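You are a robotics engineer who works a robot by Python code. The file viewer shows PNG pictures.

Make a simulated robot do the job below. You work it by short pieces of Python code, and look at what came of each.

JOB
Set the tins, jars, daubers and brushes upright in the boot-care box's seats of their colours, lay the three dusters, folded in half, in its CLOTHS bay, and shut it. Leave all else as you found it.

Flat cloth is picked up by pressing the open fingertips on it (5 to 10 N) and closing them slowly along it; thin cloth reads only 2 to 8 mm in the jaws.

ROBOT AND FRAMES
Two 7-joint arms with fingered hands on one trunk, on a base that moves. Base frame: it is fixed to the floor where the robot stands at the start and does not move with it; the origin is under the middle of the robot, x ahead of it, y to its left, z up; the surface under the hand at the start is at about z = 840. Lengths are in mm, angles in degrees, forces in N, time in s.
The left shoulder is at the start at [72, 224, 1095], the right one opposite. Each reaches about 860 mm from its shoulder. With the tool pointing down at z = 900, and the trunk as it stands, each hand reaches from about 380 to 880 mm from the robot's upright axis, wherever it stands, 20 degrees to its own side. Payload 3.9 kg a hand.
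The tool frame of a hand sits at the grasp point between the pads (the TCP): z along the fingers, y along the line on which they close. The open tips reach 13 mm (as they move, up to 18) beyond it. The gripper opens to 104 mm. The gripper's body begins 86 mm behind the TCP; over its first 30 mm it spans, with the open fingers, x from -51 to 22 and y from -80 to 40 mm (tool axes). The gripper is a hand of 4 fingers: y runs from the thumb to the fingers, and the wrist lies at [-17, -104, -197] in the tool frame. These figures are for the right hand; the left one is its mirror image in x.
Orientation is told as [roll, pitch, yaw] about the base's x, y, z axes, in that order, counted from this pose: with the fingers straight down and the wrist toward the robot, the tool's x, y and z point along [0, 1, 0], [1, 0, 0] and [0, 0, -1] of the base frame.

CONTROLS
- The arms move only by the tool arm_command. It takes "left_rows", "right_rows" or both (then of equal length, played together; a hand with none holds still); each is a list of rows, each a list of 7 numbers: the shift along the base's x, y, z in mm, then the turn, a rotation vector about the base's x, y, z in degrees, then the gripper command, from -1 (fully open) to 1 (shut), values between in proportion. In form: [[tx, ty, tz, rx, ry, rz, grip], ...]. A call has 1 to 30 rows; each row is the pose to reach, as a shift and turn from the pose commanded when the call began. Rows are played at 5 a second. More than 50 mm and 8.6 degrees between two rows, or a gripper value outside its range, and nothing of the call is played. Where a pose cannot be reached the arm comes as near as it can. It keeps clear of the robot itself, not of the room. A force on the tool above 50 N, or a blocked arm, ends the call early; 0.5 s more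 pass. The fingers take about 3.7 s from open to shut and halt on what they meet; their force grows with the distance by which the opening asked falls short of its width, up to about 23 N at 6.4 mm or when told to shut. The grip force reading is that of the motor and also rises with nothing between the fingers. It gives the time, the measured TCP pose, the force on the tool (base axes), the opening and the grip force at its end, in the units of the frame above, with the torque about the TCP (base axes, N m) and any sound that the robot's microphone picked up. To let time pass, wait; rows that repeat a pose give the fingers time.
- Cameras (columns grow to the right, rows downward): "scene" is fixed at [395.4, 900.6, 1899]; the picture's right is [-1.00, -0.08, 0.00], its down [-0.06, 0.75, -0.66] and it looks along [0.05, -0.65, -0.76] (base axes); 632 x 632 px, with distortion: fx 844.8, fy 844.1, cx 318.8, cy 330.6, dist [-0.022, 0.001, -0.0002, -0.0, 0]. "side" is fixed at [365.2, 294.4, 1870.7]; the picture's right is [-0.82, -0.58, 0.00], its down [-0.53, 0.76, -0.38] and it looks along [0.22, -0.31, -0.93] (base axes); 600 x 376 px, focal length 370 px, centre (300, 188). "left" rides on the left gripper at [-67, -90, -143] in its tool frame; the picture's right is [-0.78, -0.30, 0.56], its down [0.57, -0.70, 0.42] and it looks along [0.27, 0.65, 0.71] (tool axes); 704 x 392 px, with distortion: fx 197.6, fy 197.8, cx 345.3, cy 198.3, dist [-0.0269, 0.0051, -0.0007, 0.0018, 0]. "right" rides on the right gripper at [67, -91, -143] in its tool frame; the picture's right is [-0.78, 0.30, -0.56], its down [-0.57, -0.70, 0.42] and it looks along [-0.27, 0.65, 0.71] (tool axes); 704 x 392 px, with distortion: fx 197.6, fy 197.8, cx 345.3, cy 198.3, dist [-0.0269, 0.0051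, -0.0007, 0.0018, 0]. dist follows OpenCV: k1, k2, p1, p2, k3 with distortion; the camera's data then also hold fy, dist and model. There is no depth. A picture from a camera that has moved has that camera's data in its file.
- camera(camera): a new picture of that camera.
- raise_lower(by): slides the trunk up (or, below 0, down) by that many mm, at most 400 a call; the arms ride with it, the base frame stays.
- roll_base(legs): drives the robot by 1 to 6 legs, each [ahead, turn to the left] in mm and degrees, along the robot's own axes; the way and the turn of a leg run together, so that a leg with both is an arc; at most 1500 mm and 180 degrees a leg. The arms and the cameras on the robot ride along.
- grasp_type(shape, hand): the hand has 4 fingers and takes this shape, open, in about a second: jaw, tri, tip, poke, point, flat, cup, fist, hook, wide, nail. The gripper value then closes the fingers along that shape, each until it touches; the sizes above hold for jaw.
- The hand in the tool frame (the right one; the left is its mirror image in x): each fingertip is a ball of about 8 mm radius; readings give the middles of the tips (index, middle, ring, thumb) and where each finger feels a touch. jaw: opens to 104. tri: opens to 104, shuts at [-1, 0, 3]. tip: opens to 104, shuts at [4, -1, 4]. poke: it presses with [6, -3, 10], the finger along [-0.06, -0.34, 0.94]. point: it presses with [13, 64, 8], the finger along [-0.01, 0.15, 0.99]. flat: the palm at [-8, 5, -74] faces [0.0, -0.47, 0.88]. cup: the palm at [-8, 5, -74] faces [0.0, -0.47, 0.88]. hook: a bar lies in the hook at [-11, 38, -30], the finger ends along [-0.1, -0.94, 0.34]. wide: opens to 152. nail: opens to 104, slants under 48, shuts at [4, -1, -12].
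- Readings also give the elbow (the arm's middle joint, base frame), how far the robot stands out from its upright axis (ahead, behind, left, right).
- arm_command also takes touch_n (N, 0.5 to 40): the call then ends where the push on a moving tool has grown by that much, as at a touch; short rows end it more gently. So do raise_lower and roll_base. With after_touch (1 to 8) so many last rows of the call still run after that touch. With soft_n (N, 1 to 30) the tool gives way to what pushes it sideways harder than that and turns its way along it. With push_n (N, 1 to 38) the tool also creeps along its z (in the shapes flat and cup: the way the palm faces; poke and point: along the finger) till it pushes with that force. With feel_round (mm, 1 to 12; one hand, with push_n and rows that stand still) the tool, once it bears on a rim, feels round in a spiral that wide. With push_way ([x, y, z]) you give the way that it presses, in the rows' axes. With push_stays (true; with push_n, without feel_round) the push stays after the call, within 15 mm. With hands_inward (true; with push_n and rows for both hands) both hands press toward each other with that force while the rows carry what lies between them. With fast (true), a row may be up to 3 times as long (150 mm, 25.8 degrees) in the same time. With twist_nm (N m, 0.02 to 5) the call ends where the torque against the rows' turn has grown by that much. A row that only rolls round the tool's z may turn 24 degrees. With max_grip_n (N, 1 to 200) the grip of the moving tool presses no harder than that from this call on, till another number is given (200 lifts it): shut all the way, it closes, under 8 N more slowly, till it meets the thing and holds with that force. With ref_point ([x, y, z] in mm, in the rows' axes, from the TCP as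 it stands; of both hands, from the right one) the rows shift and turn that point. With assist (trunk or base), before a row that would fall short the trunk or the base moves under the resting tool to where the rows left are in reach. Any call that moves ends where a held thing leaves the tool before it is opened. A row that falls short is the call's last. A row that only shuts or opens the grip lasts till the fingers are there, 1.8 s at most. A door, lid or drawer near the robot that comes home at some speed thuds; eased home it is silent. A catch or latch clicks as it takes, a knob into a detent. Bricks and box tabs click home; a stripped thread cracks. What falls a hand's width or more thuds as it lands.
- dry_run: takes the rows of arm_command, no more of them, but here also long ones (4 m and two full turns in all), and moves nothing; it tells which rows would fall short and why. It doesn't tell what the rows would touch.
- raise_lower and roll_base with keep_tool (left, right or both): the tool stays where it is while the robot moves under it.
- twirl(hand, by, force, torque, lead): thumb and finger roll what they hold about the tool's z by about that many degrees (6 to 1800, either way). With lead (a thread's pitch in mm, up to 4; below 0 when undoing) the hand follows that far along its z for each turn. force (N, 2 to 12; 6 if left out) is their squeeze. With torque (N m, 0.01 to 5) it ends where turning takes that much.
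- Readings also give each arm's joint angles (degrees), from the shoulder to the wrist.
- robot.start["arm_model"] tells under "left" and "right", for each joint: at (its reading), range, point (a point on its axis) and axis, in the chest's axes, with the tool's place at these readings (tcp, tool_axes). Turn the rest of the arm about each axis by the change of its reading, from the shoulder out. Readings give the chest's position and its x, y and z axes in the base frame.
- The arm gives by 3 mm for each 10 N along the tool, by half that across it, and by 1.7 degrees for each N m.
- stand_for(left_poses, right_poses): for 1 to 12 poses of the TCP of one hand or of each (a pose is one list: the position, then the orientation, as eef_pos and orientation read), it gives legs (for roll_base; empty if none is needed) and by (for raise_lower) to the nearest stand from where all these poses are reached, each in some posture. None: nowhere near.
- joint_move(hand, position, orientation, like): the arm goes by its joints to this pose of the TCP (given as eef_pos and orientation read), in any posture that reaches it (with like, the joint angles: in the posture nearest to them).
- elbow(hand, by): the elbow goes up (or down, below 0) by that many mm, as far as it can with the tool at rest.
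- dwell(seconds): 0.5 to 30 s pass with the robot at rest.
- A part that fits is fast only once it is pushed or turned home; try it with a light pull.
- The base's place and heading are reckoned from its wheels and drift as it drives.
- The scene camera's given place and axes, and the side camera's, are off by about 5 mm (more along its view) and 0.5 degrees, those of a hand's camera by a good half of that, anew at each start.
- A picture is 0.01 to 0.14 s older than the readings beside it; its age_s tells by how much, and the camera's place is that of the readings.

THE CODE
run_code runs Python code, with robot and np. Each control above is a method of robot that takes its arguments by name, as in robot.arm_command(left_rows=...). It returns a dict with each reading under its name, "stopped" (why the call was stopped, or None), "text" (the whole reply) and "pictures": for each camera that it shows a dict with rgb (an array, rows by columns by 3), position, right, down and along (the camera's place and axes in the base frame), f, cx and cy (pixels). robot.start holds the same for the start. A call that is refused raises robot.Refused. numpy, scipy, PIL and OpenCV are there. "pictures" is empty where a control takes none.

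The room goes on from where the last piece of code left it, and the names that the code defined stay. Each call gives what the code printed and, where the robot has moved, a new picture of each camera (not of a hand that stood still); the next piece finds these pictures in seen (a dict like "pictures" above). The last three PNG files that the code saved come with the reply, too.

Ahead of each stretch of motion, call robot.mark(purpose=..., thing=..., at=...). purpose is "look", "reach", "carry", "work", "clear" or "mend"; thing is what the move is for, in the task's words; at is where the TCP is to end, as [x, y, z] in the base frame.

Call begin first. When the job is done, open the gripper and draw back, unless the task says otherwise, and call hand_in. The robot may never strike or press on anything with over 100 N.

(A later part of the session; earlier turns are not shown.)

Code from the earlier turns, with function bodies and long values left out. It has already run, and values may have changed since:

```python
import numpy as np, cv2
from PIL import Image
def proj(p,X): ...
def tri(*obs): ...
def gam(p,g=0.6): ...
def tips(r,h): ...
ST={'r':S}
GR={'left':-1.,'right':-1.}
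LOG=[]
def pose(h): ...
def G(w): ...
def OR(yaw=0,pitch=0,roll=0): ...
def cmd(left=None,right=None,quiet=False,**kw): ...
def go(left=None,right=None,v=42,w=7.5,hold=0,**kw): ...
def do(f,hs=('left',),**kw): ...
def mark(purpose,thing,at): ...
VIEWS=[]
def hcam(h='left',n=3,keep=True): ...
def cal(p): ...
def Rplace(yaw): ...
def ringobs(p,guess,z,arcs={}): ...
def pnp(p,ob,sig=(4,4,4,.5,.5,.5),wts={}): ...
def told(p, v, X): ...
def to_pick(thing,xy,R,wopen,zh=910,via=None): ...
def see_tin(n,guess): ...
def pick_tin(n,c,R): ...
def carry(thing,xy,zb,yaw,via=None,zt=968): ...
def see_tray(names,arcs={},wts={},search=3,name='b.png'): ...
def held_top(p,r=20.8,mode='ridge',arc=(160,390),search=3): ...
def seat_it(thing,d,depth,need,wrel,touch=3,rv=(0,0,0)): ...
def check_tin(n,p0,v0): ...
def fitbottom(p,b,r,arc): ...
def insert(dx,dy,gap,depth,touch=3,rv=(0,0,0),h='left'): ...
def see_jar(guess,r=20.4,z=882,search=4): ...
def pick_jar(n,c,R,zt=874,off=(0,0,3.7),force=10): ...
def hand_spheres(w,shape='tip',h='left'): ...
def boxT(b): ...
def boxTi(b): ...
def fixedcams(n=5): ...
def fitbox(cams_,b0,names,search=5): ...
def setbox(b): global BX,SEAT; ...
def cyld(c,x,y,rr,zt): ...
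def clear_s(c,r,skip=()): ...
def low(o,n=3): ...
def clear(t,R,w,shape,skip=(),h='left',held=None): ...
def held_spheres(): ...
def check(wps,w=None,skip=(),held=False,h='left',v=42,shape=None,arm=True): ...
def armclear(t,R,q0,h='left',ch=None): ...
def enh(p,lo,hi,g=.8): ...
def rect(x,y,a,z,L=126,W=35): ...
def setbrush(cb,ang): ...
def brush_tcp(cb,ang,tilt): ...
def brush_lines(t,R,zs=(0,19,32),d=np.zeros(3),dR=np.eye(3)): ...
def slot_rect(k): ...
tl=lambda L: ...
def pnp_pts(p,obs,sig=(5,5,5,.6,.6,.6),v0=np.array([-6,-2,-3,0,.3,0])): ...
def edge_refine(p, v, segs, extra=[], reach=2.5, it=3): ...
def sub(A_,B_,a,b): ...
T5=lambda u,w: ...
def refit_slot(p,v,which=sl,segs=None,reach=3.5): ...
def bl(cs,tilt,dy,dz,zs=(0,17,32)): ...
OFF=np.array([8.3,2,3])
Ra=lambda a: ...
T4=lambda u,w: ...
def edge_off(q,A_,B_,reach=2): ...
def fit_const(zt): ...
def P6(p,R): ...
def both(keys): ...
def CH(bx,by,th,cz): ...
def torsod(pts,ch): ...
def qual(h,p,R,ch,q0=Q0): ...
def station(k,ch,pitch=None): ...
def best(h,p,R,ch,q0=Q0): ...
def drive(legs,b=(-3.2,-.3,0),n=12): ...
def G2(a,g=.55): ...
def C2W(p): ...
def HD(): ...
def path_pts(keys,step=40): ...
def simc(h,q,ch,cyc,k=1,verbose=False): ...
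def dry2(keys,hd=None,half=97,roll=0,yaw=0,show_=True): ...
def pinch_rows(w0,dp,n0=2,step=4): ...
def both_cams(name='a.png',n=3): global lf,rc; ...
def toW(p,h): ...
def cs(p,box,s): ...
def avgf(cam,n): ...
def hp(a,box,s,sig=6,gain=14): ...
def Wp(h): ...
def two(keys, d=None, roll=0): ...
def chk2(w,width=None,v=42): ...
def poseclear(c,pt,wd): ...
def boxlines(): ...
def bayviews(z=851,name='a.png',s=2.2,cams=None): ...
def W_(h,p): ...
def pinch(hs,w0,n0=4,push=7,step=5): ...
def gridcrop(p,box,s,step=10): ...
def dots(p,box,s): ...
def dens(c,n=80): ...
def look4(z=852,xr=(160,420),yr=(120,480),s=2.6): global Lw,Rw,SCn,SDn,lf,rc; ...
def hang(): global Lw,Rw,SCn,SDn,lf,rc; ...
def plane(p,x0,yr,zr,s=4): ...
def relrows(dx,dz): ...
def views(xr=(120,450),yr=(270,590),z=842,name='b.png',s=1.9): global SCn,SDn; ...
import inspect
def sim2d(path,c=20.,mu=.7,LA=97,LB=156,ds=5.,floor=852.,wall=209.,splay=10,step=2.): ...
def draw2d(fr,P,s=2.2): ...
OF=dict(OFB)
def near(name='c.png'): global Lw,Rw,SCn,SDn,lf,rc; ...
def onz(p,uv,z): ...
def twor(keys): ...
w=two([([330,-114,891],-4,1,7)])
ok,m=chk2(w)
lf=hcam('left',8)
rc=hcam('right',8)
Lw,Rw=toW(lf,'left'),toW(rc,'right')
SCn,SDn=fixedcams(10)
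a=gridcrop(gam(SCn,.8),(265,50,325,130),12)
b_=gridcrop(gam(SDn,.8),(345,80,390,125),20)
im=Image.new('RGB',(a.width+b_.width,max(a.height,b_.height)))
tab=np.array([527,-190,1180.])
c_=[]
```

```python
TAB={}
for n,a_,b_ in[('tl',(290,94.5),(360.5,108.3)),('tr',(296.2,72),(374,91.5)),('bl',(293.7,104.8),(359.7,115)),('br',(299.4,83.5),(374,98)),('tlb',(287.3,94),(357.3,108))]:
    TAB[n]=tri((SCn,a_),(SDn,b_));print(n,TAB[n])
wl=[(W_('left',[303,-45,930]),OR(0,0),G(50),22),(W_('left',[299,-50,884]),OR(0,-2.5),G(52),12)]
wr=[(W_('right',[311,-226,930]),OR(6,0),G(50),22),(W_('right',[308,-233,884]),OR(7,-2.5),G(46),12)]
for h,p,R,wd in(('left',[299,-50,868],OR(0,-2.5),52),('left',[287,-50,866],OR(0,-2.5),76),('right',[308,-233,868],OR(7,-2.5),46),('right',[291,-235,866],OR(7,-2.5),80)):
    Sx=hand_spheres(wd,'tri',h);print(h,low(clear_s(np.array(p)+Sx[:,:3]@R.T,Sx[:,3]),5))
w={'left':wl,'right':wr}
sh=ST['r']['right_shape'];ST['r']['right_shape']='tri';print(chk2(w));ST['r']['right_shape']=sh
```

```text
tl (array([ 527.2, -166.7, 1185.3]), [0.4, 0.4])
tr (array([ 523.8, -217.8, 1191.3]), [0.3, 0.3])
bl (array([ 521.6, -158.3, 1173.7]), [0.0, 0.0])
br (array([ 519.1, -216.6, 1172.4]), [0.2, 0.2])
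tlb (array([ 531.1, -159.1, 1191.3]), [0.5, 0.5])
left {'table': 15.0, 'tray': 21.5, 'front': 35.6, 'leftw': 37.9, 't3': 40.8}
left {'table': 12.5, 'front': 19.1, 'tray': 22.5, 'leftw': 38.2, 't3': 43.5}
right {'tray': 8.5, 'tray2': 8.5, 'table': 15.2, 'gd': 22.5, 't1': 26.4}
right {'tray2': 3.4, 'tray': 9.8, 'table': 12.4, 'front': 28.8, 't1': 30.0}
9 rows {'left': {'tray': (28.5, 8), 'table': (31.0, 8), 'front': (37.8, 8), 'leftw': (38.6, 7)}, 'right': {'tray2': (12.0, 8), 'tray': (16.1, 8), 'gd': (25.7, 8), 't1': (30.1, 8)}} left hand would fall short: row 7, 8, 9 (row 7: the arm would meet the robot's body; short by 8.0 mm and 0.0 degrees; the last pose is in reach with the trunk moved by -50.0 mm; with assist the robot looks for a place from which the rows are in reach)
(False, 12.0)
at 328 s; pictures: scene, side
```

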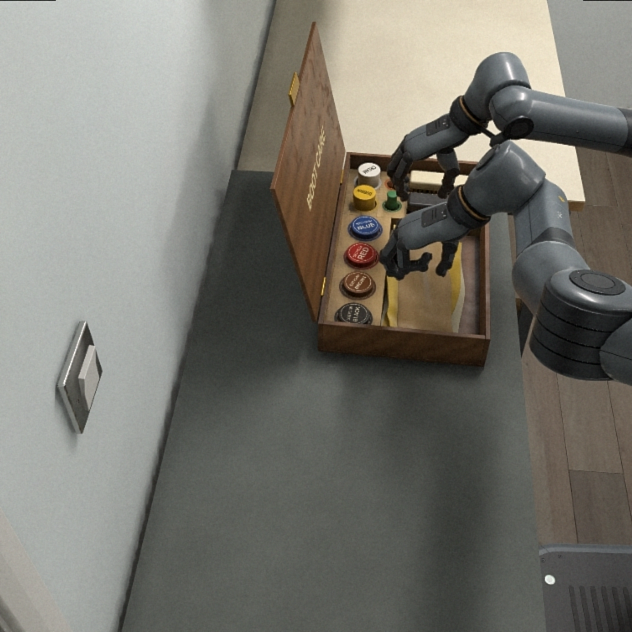

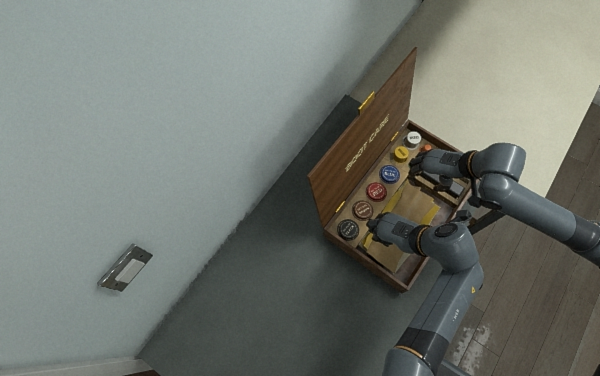

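```python
mark('mend','tan duster',W_('right',[308,-233,880]))
r=do(robot.grasp_type,hs=('right',),shape='tri',hand='right');GR['right']=-1.
OFF_=OFF;OFF=OF['right']
wr=[(W_('right',[311,-222,945]),OR(3,0),G(58),10),(W_('right',[309,-232,905]),OR(4,-2),G(46),12),(W_('right',[308,-233,880]),OR(4,-2.5),G(46),10)]
ok,m=check(wr,h='right',arm=False)
if ok and m>6:
    r=go(right=wr)
    def rview(name='a.png'):
        global lf,rc,Lw,Rw
        lf=hcam('left',4);rc=hcam('right',4);Lw,Rw=toW(lf,'left'),toW(rc,'right')
        gridcrop(gam(lf,.7),(470,110,660,260),6.5).save(name);gridcrop(gam(rc,.7),(220,190,420,370),6).save('b.png')
        print((tips(ST['r'],'right')-OF['right']).round(1))
    rview()
```

```text
right t 329.2 pos [311.6, -212.5, 981.3] ori [-0.2, 2.1, -0.2] F [-0.3, -0.3, 0.7] T [0.05, 0.01, 0.02] w 103.0 gf 0.1 elb [-126.2, -223.9, 1093.0]
13 rows; hand {'tray2': (9.9, 12), 'tray': (14.4, 12), 'gd': (24.8, 12), 'table': (27.2, 12)} arm {} 
right t 332.2 pos [306.2, -241.2, 877.4] ori [-0.2, -2.2, 4.2] F [-0.3, -0.5, 0.9] T [0.06, 0.05, 0.03] w 45.0 gf 0.1 elb [-150.0, -199.9, 1070.8]
[[ 337.  -220.5  877.4]
 [ 337.9 -241.5  877.4]
 [ 300.6 -264.1  933.9]
 [ 275.6 -235.4  876.2]]
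at 332 s; pictures: scene, right, side, a.png, b.png
```

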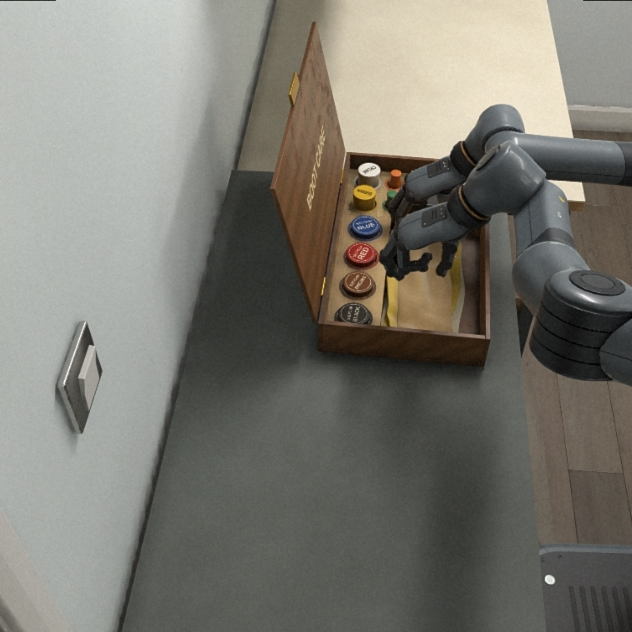

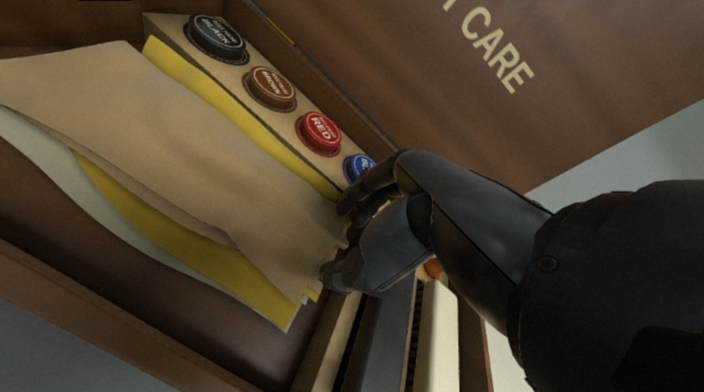

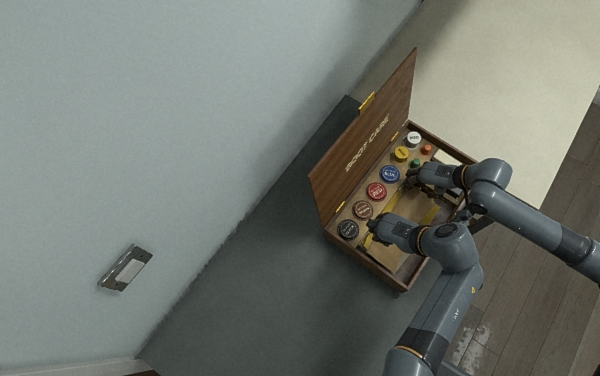

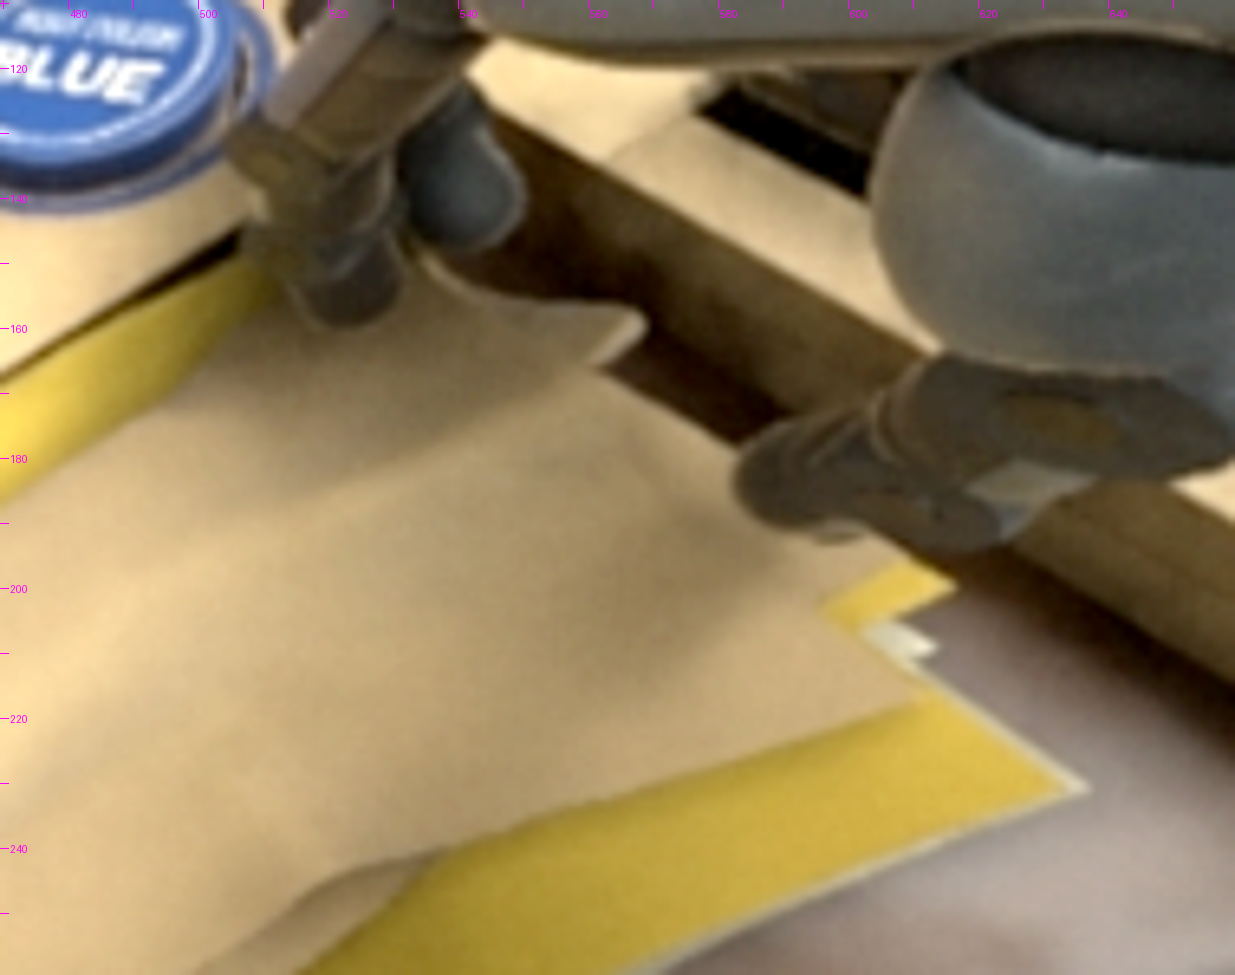

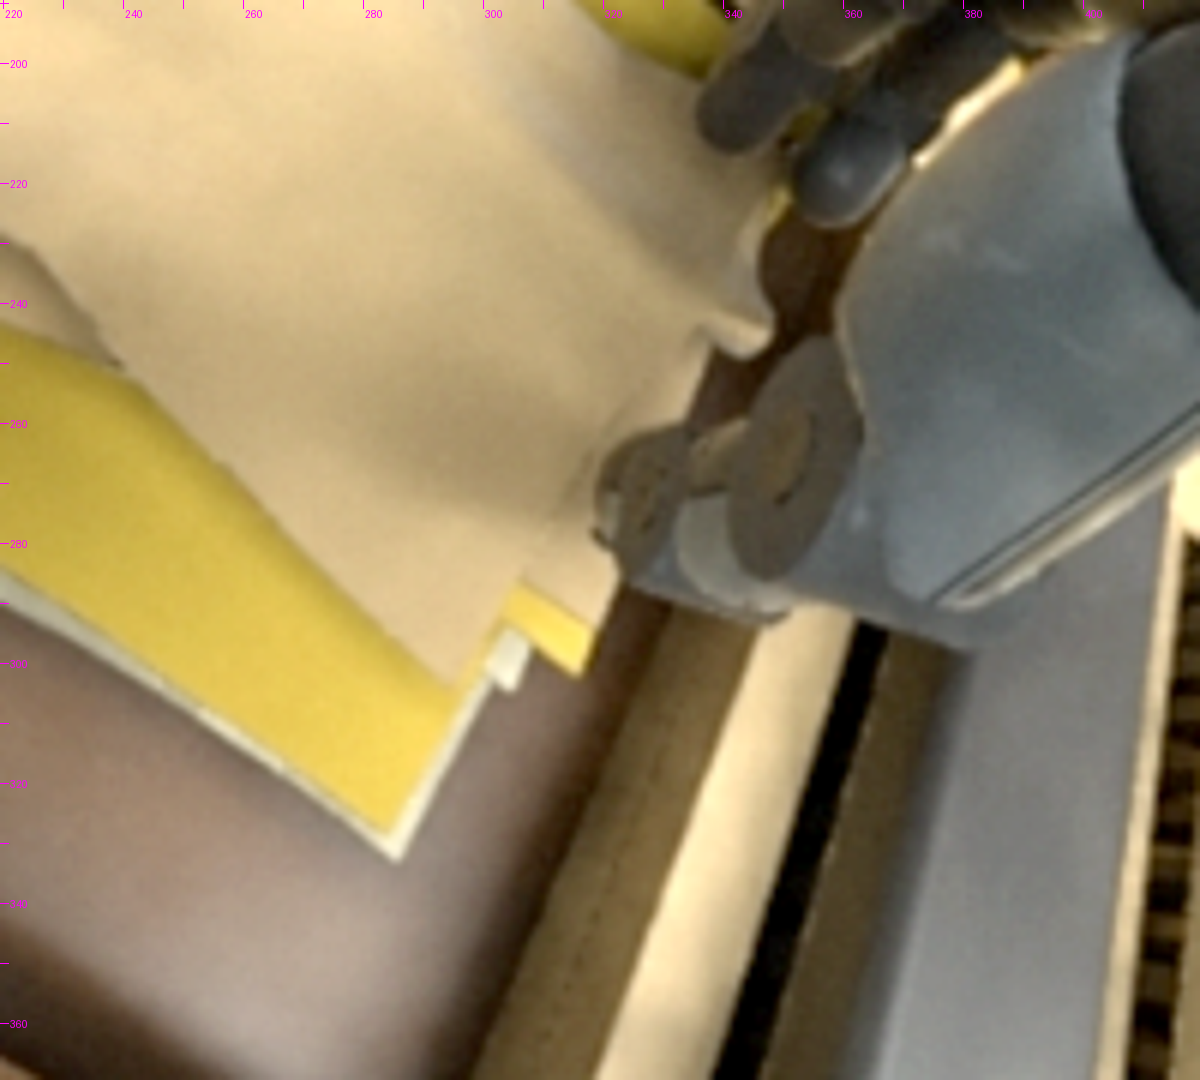

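```python
for n,a_,b_ in[('nail',(598,193),(320,279)),('thumbball',(591,183),(326,271)),('index',(523,152),(343,208)),('Bcorner',(609,196),(319,294)),('cross',(596,203),(306,286)),('Acorner',(611,217),(294,304)),('yel',(616,200),(316,302)),('cream',(637,231),(285,333)),('bump',(568,160),(347,246)),('notch',(561,166),(337,244))]:
    print(n,tri((Lw,a_),(Rw,b_)))
```

```text
nail (array([ 273. , -237.1,  857.8]), [0.5, 0.5])
thumbball (array([ 283.2, -240.7,  857.1]), [1.7, 1.7])
index (array([ 344.8, -223.5,  870.3]), [1.4, 1.4])
Bcorner (array([ 268.4, -250.1,  839.3]), [0.7, 0.7])
cross (array([ 267. , -234. ,  844.5]), [1.8, 1.8])
Acorner (array([ 250.7, -232.8,  840.8]), [1.9, 1.9])
yel (array([ 262.9, -253.1,  833.8]), [1.0, 1.0])
cream (array([ 231.8, -241.3,  828.5]), [2.2, 2.2])
bump (array([ 313.1, -246.2,  863.8]), [0.2, 0.2])
notch (array([ 312.5, -239.1,  858.2]), [1.5, 1.5])
at 332 s; pictures: none, as the robot has not moved
```

```python
g=GR['right'];F0=np.array(ST['r']['right_contact_force']);T0=np.array(ST['r']['right_wrist_torque'])
mark('mend','tan duster',pose('right')[0]+[2,-1.5,-14])
r=cmd(right=[[1,-1,-2,0,0,0,g],[2,-1.5,-4,0,0,0,g]]+[[2,-1.5,-4,0,0,0,g]]*6,push_n=5)
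print(r['right_fingertips']);rview()
```

```text
right t 334.2 pos [308.5, -242.6, 868.0] ori [-0.3, -2.3, 4.2] F [-1.1, -0.1, 2.1] T [0.01, -0.04, 0.02] w 45.1 gf 0.0 elb [-147.0, -198.1, 1068.0]
    left_mean force: [-0.05, 0.1, 0.01]
    right_mean force: [-0.36, -0.31, 1.31]
    right_touch: [-, [-13.1, 49.5, -0.7], -, -]
[[10.5, 30.5, 4.1], [-10.5, 29.9, 4.2], [-30.5, -6.8, -53.7], [0.1, -31.8, 3.0]]
[[ 339.3 -221.9  868.1]
 [ 340.2 -242.9  868.1]
 [ 302.8 -265.4  924.5]
 [ 277.9 -236.8  866.7]]
at 334 s; pictures: scene, right, side, a.png, b.png
```

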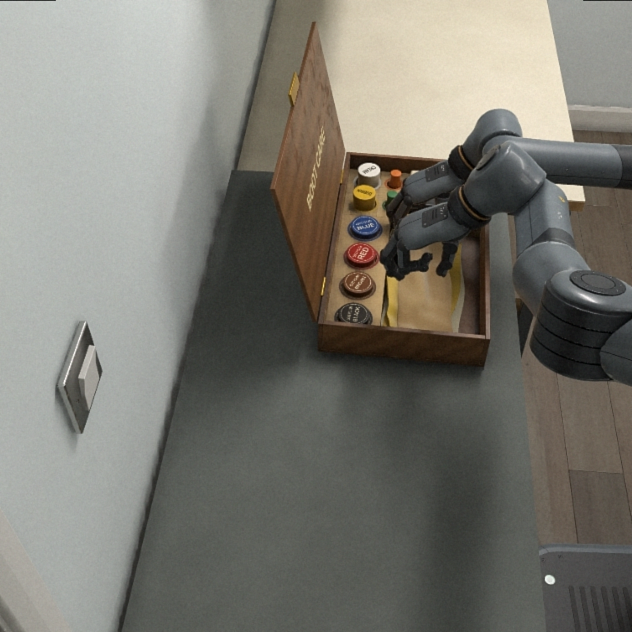

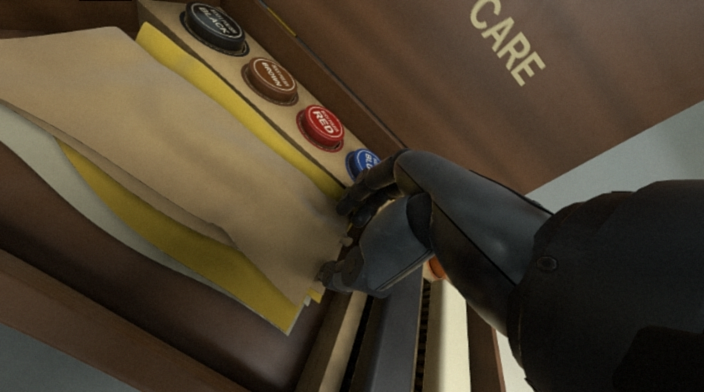

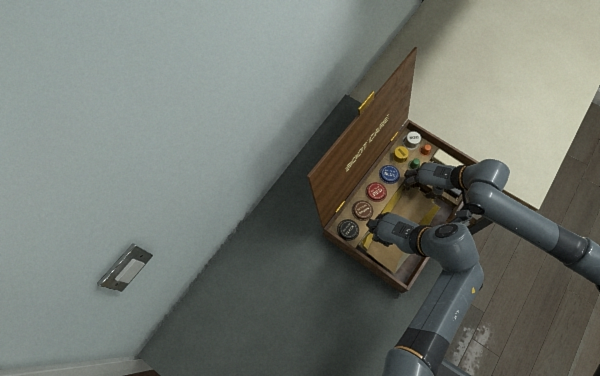

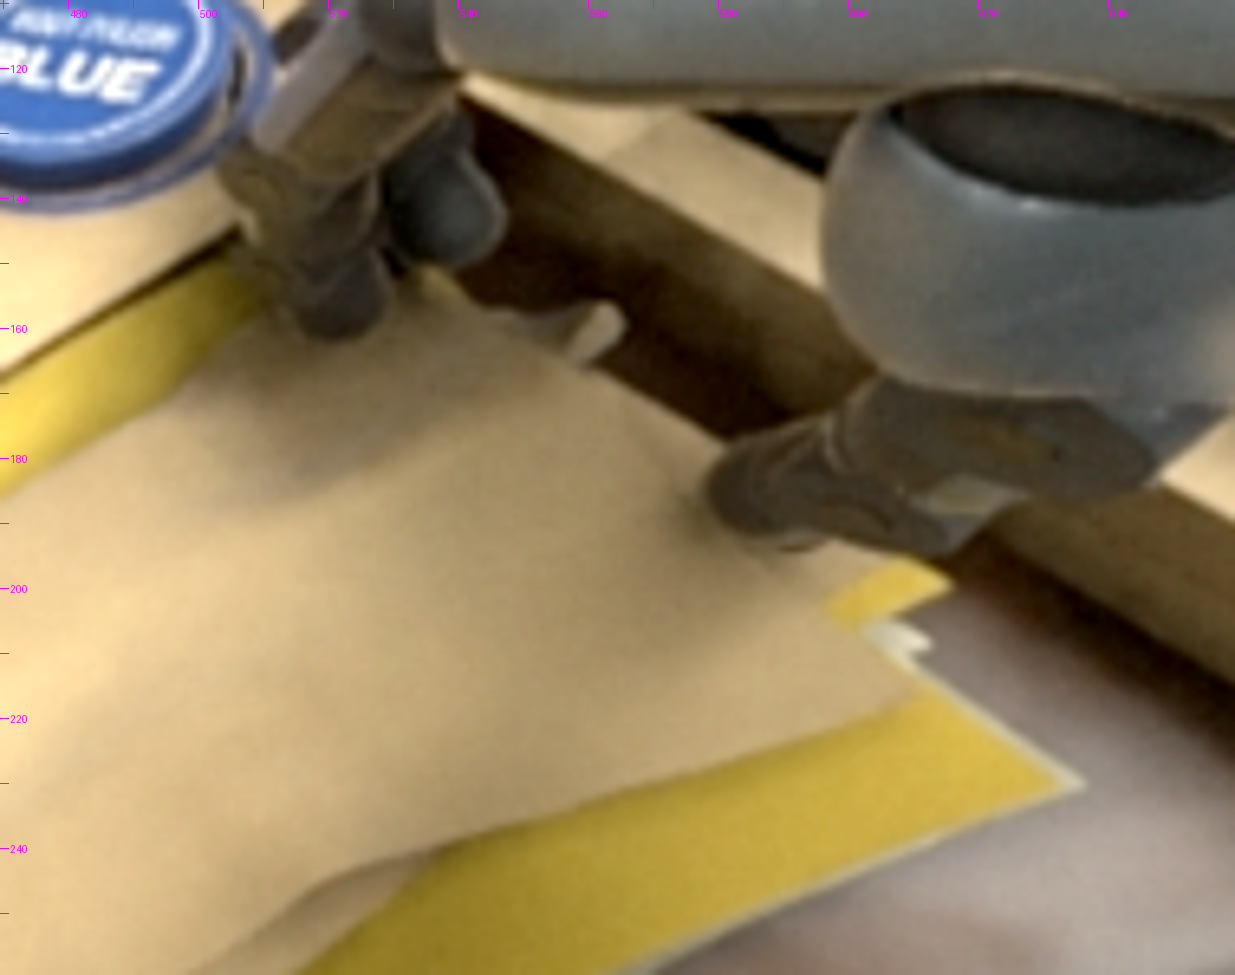

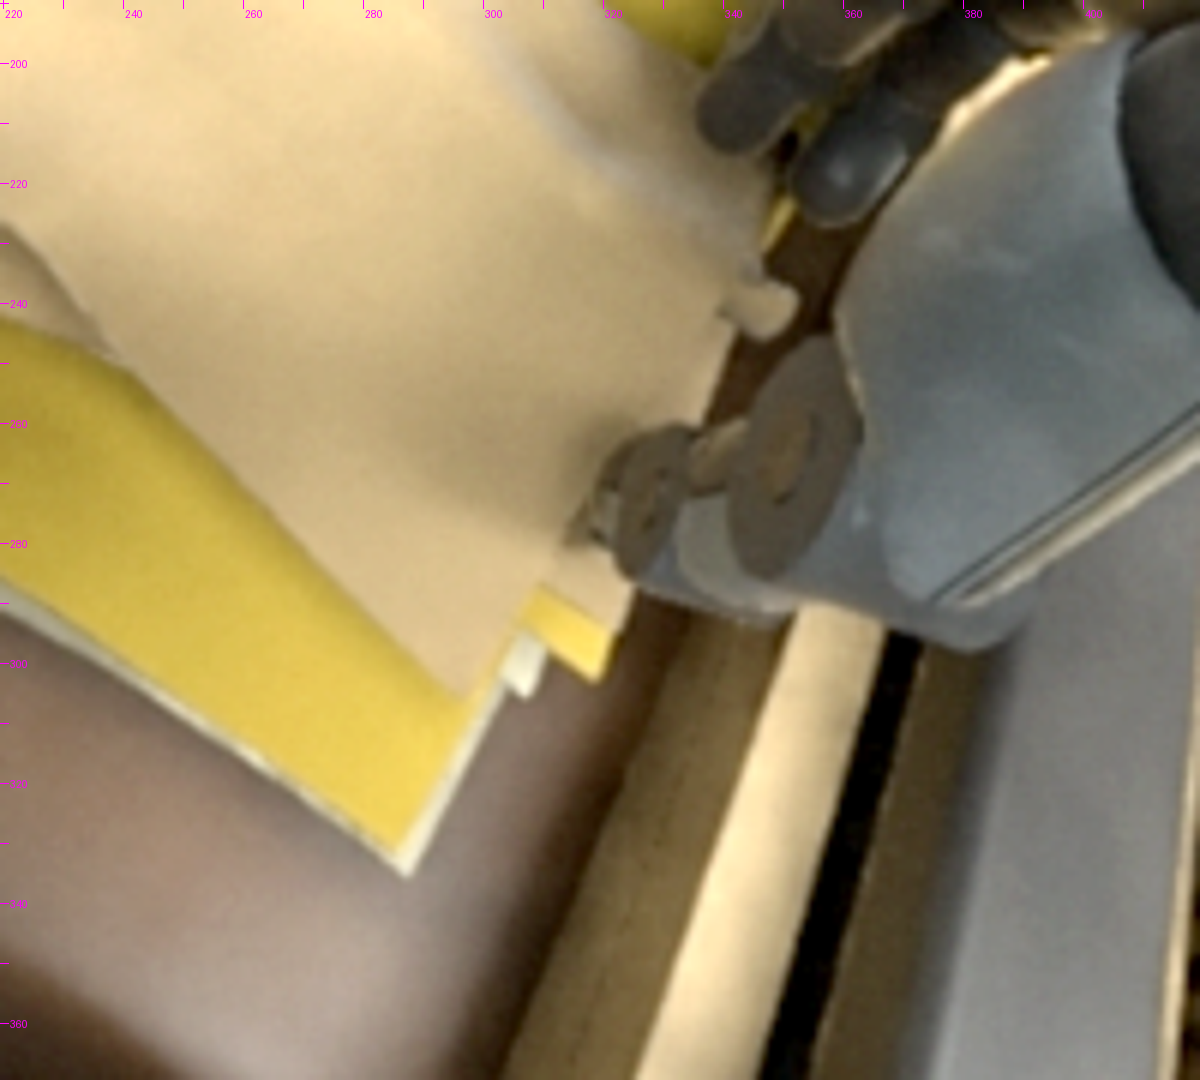

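```python
g=G(39)
rows=[[-1.5,0,1,0,-2,0,G(42)],[-2.5,0,0,0,-4,0,g]]+[[-2.5,0,0,0,-4,0,g]]*8
r=cmd(right=rows,push_n=5)
print(r['right_fingertips']);rview()
```

```text
right t 336.5 pos [307.6, -241.8, 862.5] ori [-0.3, -6.4, 4.3] F [0.4, -1.2, 4.7] T [0.08, 0.07, 0.06] w 22.9 gf 0.9 elb [-159.0, -189.0, 1063.9]
    left_mean force: [-0.05, 0.13, 0.0]
    right_mean force: [0.36, -0.83, 2.96]
[[8.2, 17.6, 3.3], [-10.7, 19.0, 3.5], [-29.9, -6.1, -56.1], [-0.4, -16.3, 2.5]]
[[ 325.8 -224.3  864.1]
 [ 328.6 -243.   864.2]
 [ 298.5 -264.2  920.7]
 [ 292.8 -235.4  861.2]]
at 337 s; pictures: scene, right, side, a.png, b.png
```

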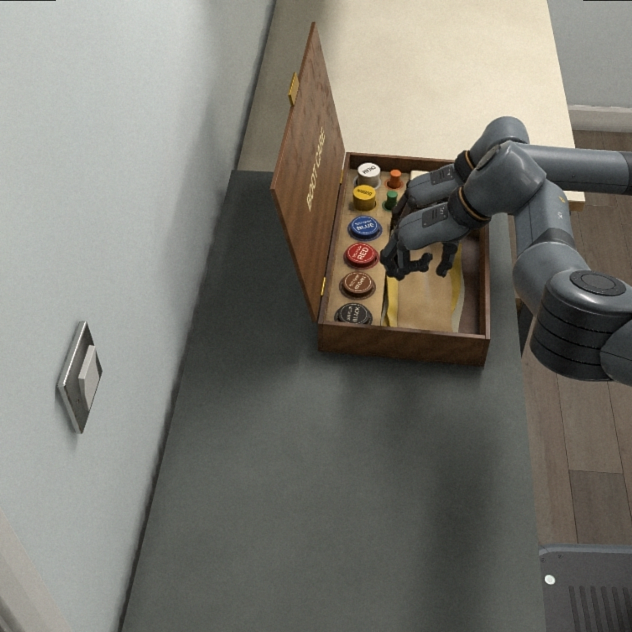

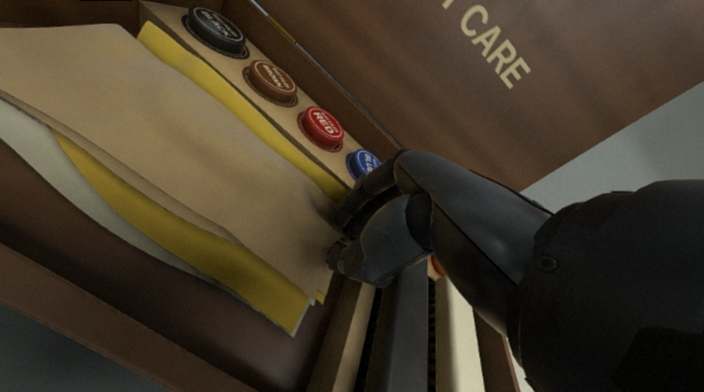

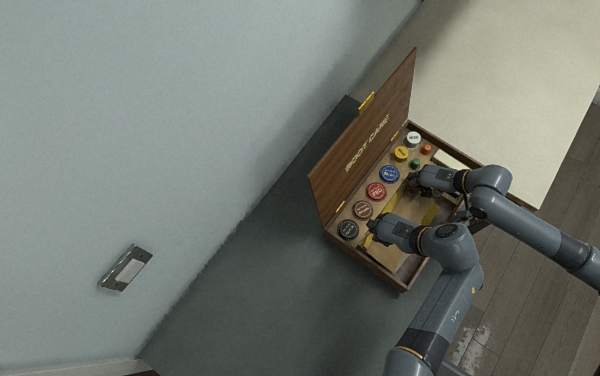

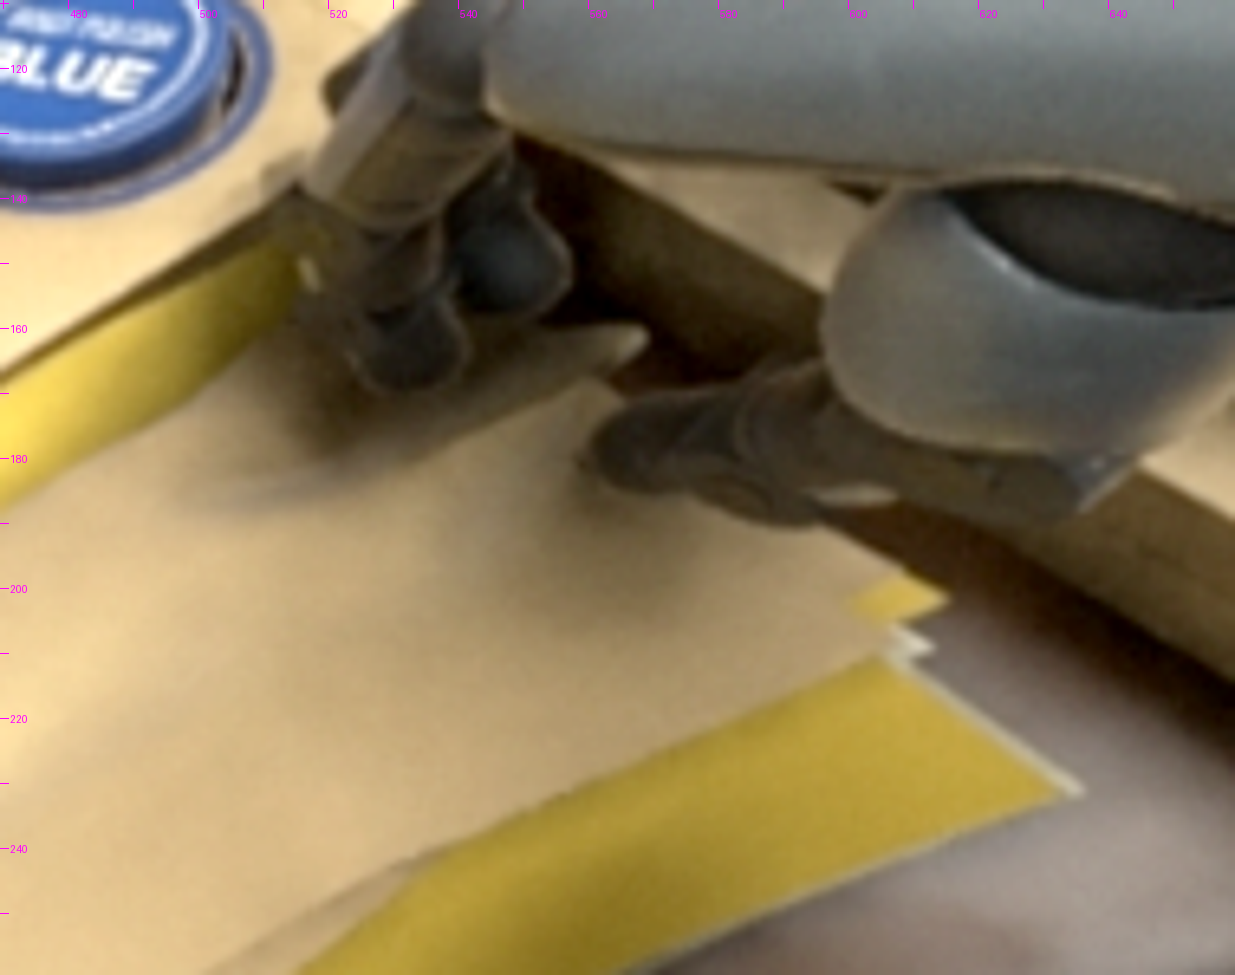

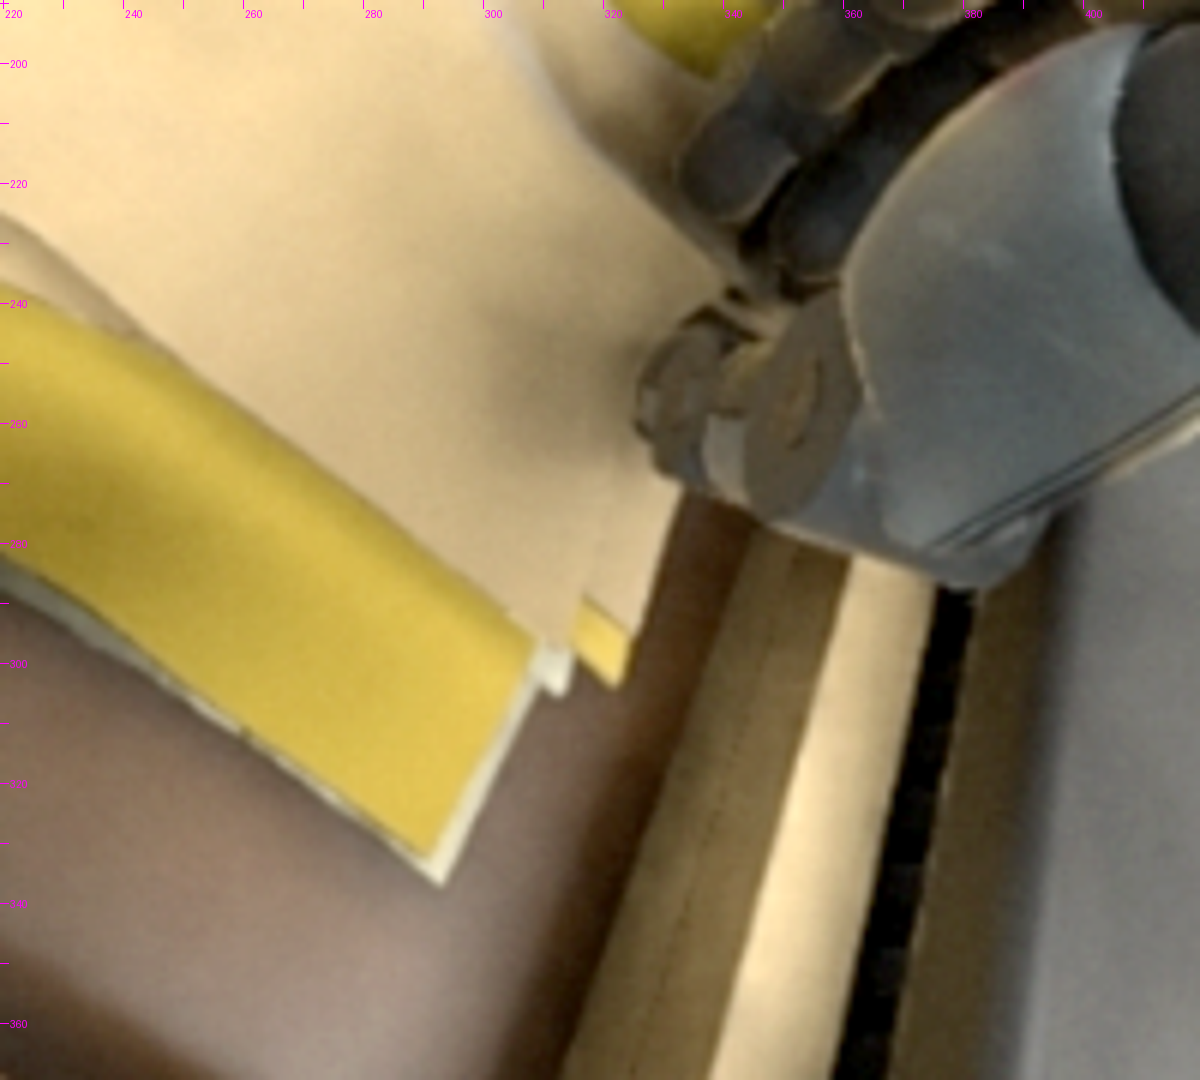

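```python
rows=[[-4*f,-.3*f,0,0,2.2*f,0,G(24+20*f)] for f in np.linspace(1/6,1,6)];rows+=[rows[-1]]
mark('mend','tan duster',pose('right')[0]+[-4,0,0])
r=cmd(right=rows,push_n=5)
print(r['right_fingertips']);rview()
```

```text
right t 338.4 pos [302.8, -242.2, 862.3] ori [0.0, -4.3, 4.4] F [-0.4, -0.5, 3.4] T [0.05, 0.19, 0.04] w 42.2 gf 13.4 elb [-156.8, -192.9, 1067.1]
[[9.3, 27.7, 2.7], [-10.6, 25.8, 2.3], [-30.2, -6.4, -55.5], [-0.4, -28.8, 1.7]]
[[ 330.8 -222.8  864.7]
 [ 330.4 -242.8  864.9]
 [ 295.6 -265.1  920.2]
 [ 275.3 -236.8  861.4]]
at 339 s; pictures: scene, right, side, a.png, b.png
```

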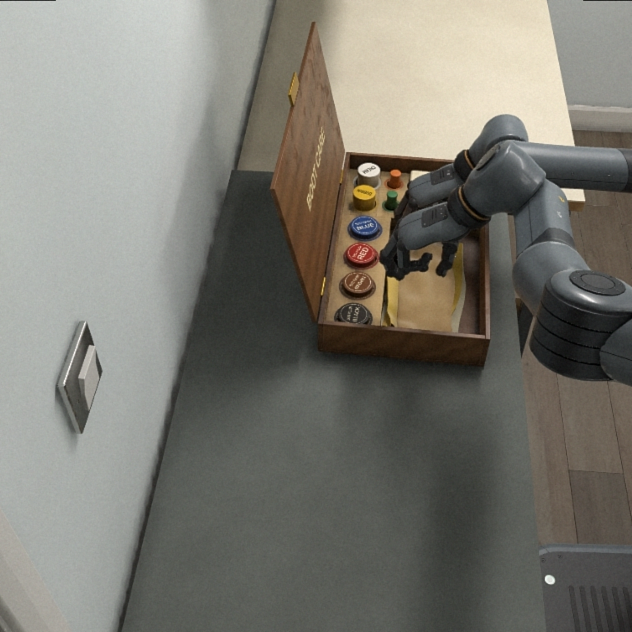

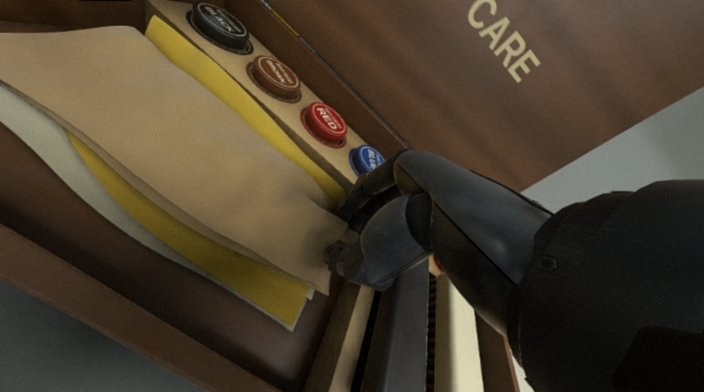

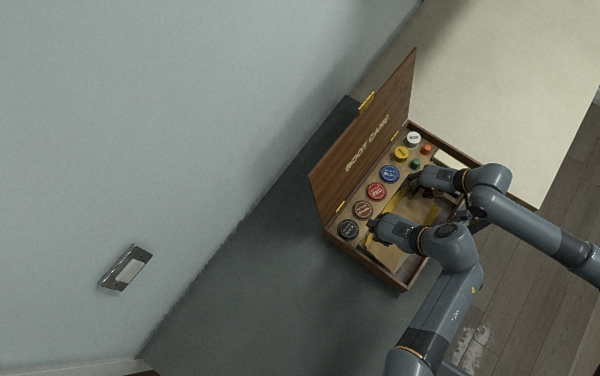

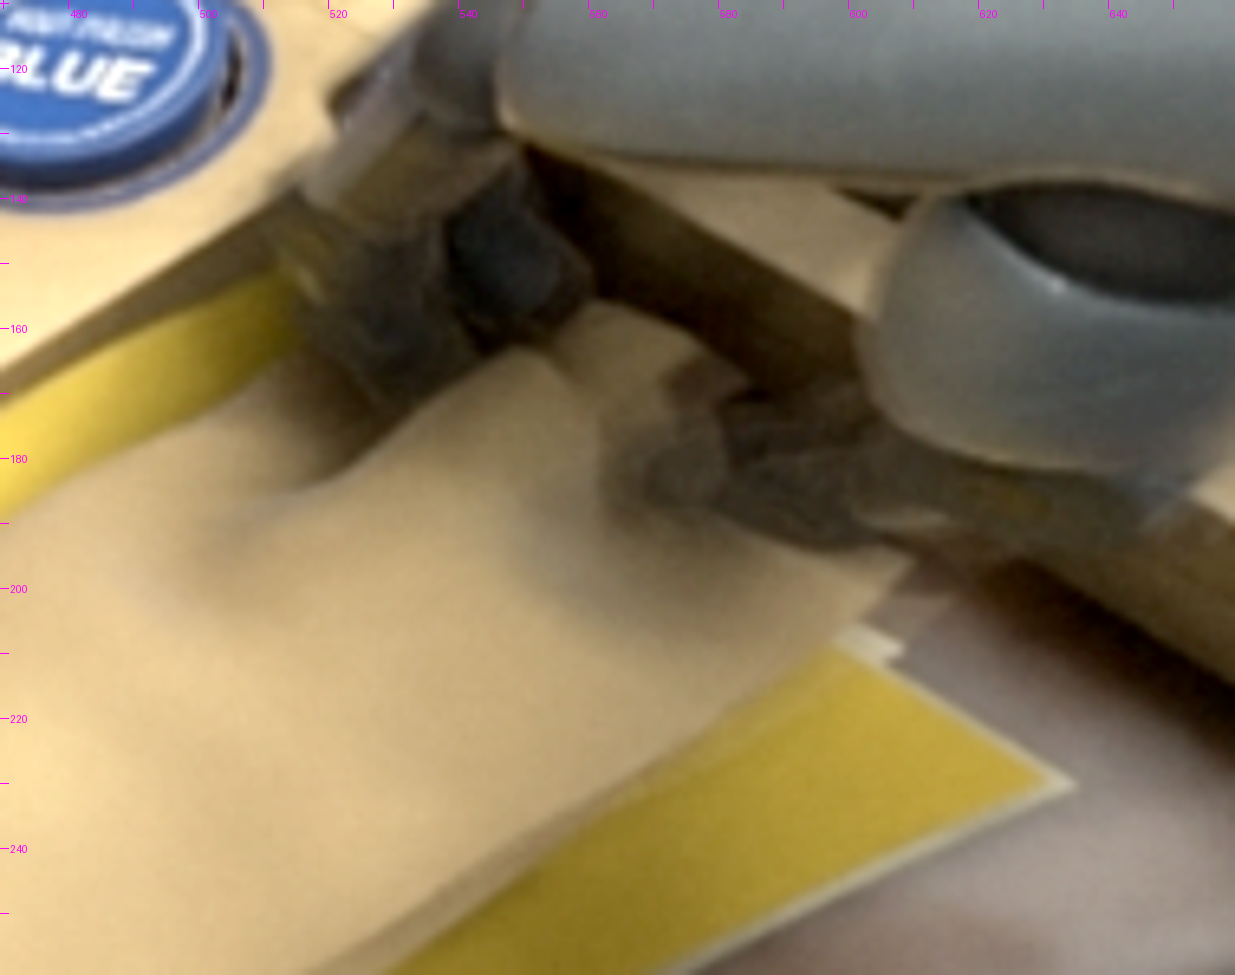

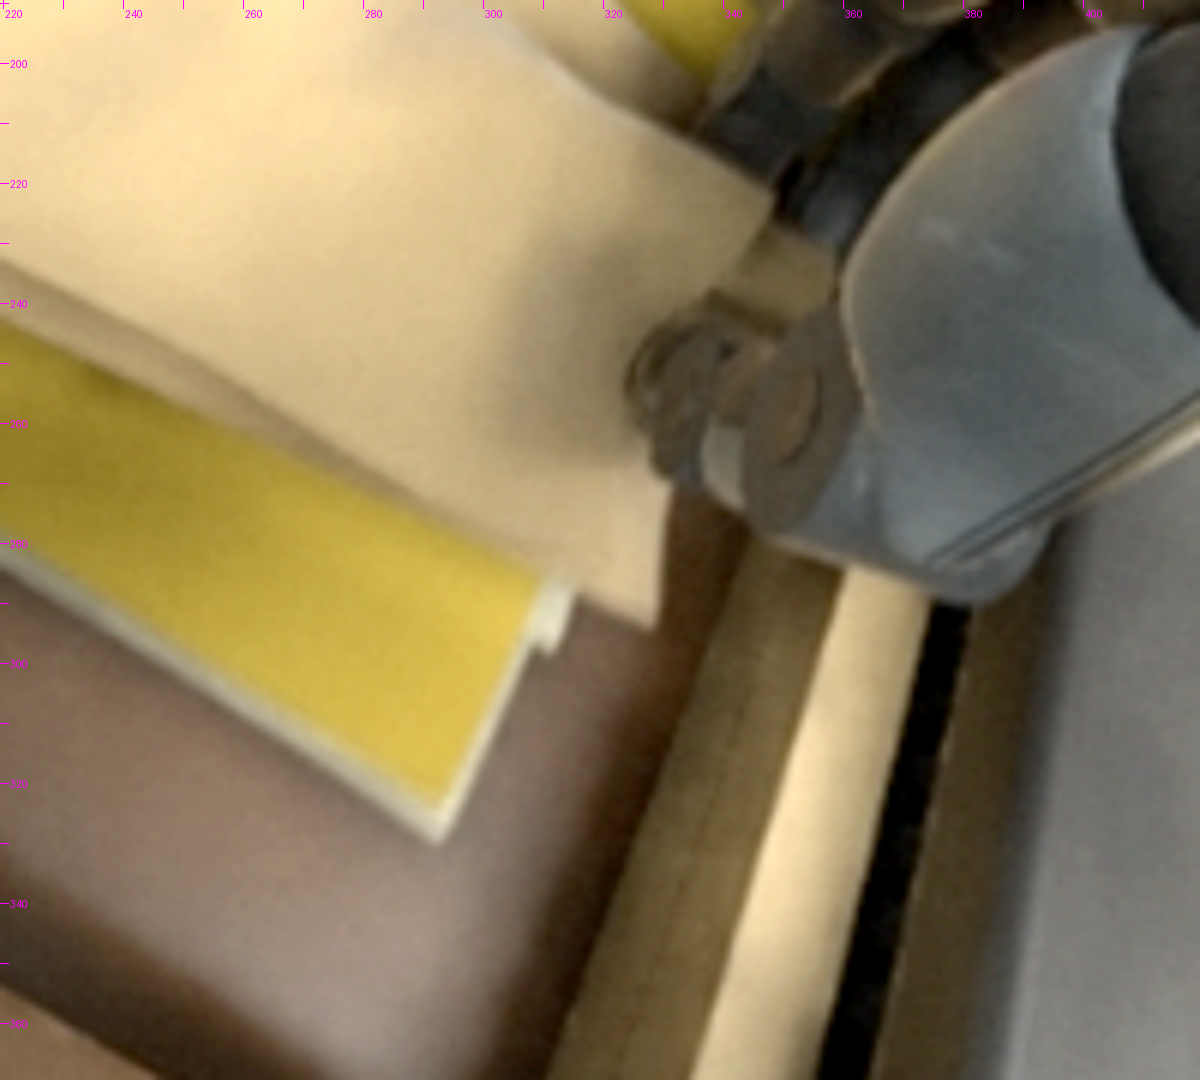

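```python
r=robot.camera(camera='left');print(r['text'][:1800])
print(ST['r']['text'])
rview()
```

```text
taken
time: 338.4
left_eef_pos: [324.6, -28.6, 987.6]
left_orientation: [-0.2, 2.1, -0.3]
left_contact_force: [-0.2, 0.2, 0.3]
left_wrist_torque: [-0.03, -0.02, -0.01]
left_grip_width: 45.1
left_finger_force: 0.0
left_shape: tri
left_fingertips: [[-10.3, 30.8, 3.9], [11.8, 30.9, 4.4], [30.6, -7.0, -53.4], [-0.3, -31.5, 3.2]]
left_joint angles: [95.0, -2.3, -93.2, 79.2, 57.0, -76.3, 107.3]
left_elbow: [186.0, 327.9, 1274.0]
right_eef_pos: [302.8, -242.2, 862.3]
right_orientation: [0.0, -4.3, 4.4]
right_contact_force: [-0.4, -0.5, 3.4]
right_wrist_torque: [0.05, 0.19, 0.04]
right_grip_width: 42.2
right_finger_force: 13.4
right_shape: tri
right_fingertips: [[9.3, 27.7, 2.7], [-10.6, 25.8, 2.3], [-30.2, -6.4, -55.5], [-0.4, -28.8, 1.7]]
right_joint angles: [-23.0, 41.2, 11.8, 111.0, 46.5, -50.1, -4.2]
right_elbow: [-156.8, -192.9, 1067.1]
right joints allow a turn about the tool's z of: [100.0, -190.0]
trunk travel left (down, up): [-721.0, 219.0]
robot x, y, heading: [-163.7, 222.9, 2.3]
stands out: [540.0, 240.0, 300.0, 540.0]
chest position: [-161.7, 221.8, 1269.8]
chest axes: [[0.9991, 0.043, 0.0002], [-0.043, 0.9991, 0.0], [-0.0002, 0.0, 1.0]]
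stops so far: 2
[[ 330.8 -222.8  864.7]
 [ 330.4 -242.8  864.9]
 [ 295.6 -265.1  920.2]
 [ 275.3 -236.8  861.4]]
at 339 s; pictures: a.png, b.png
```

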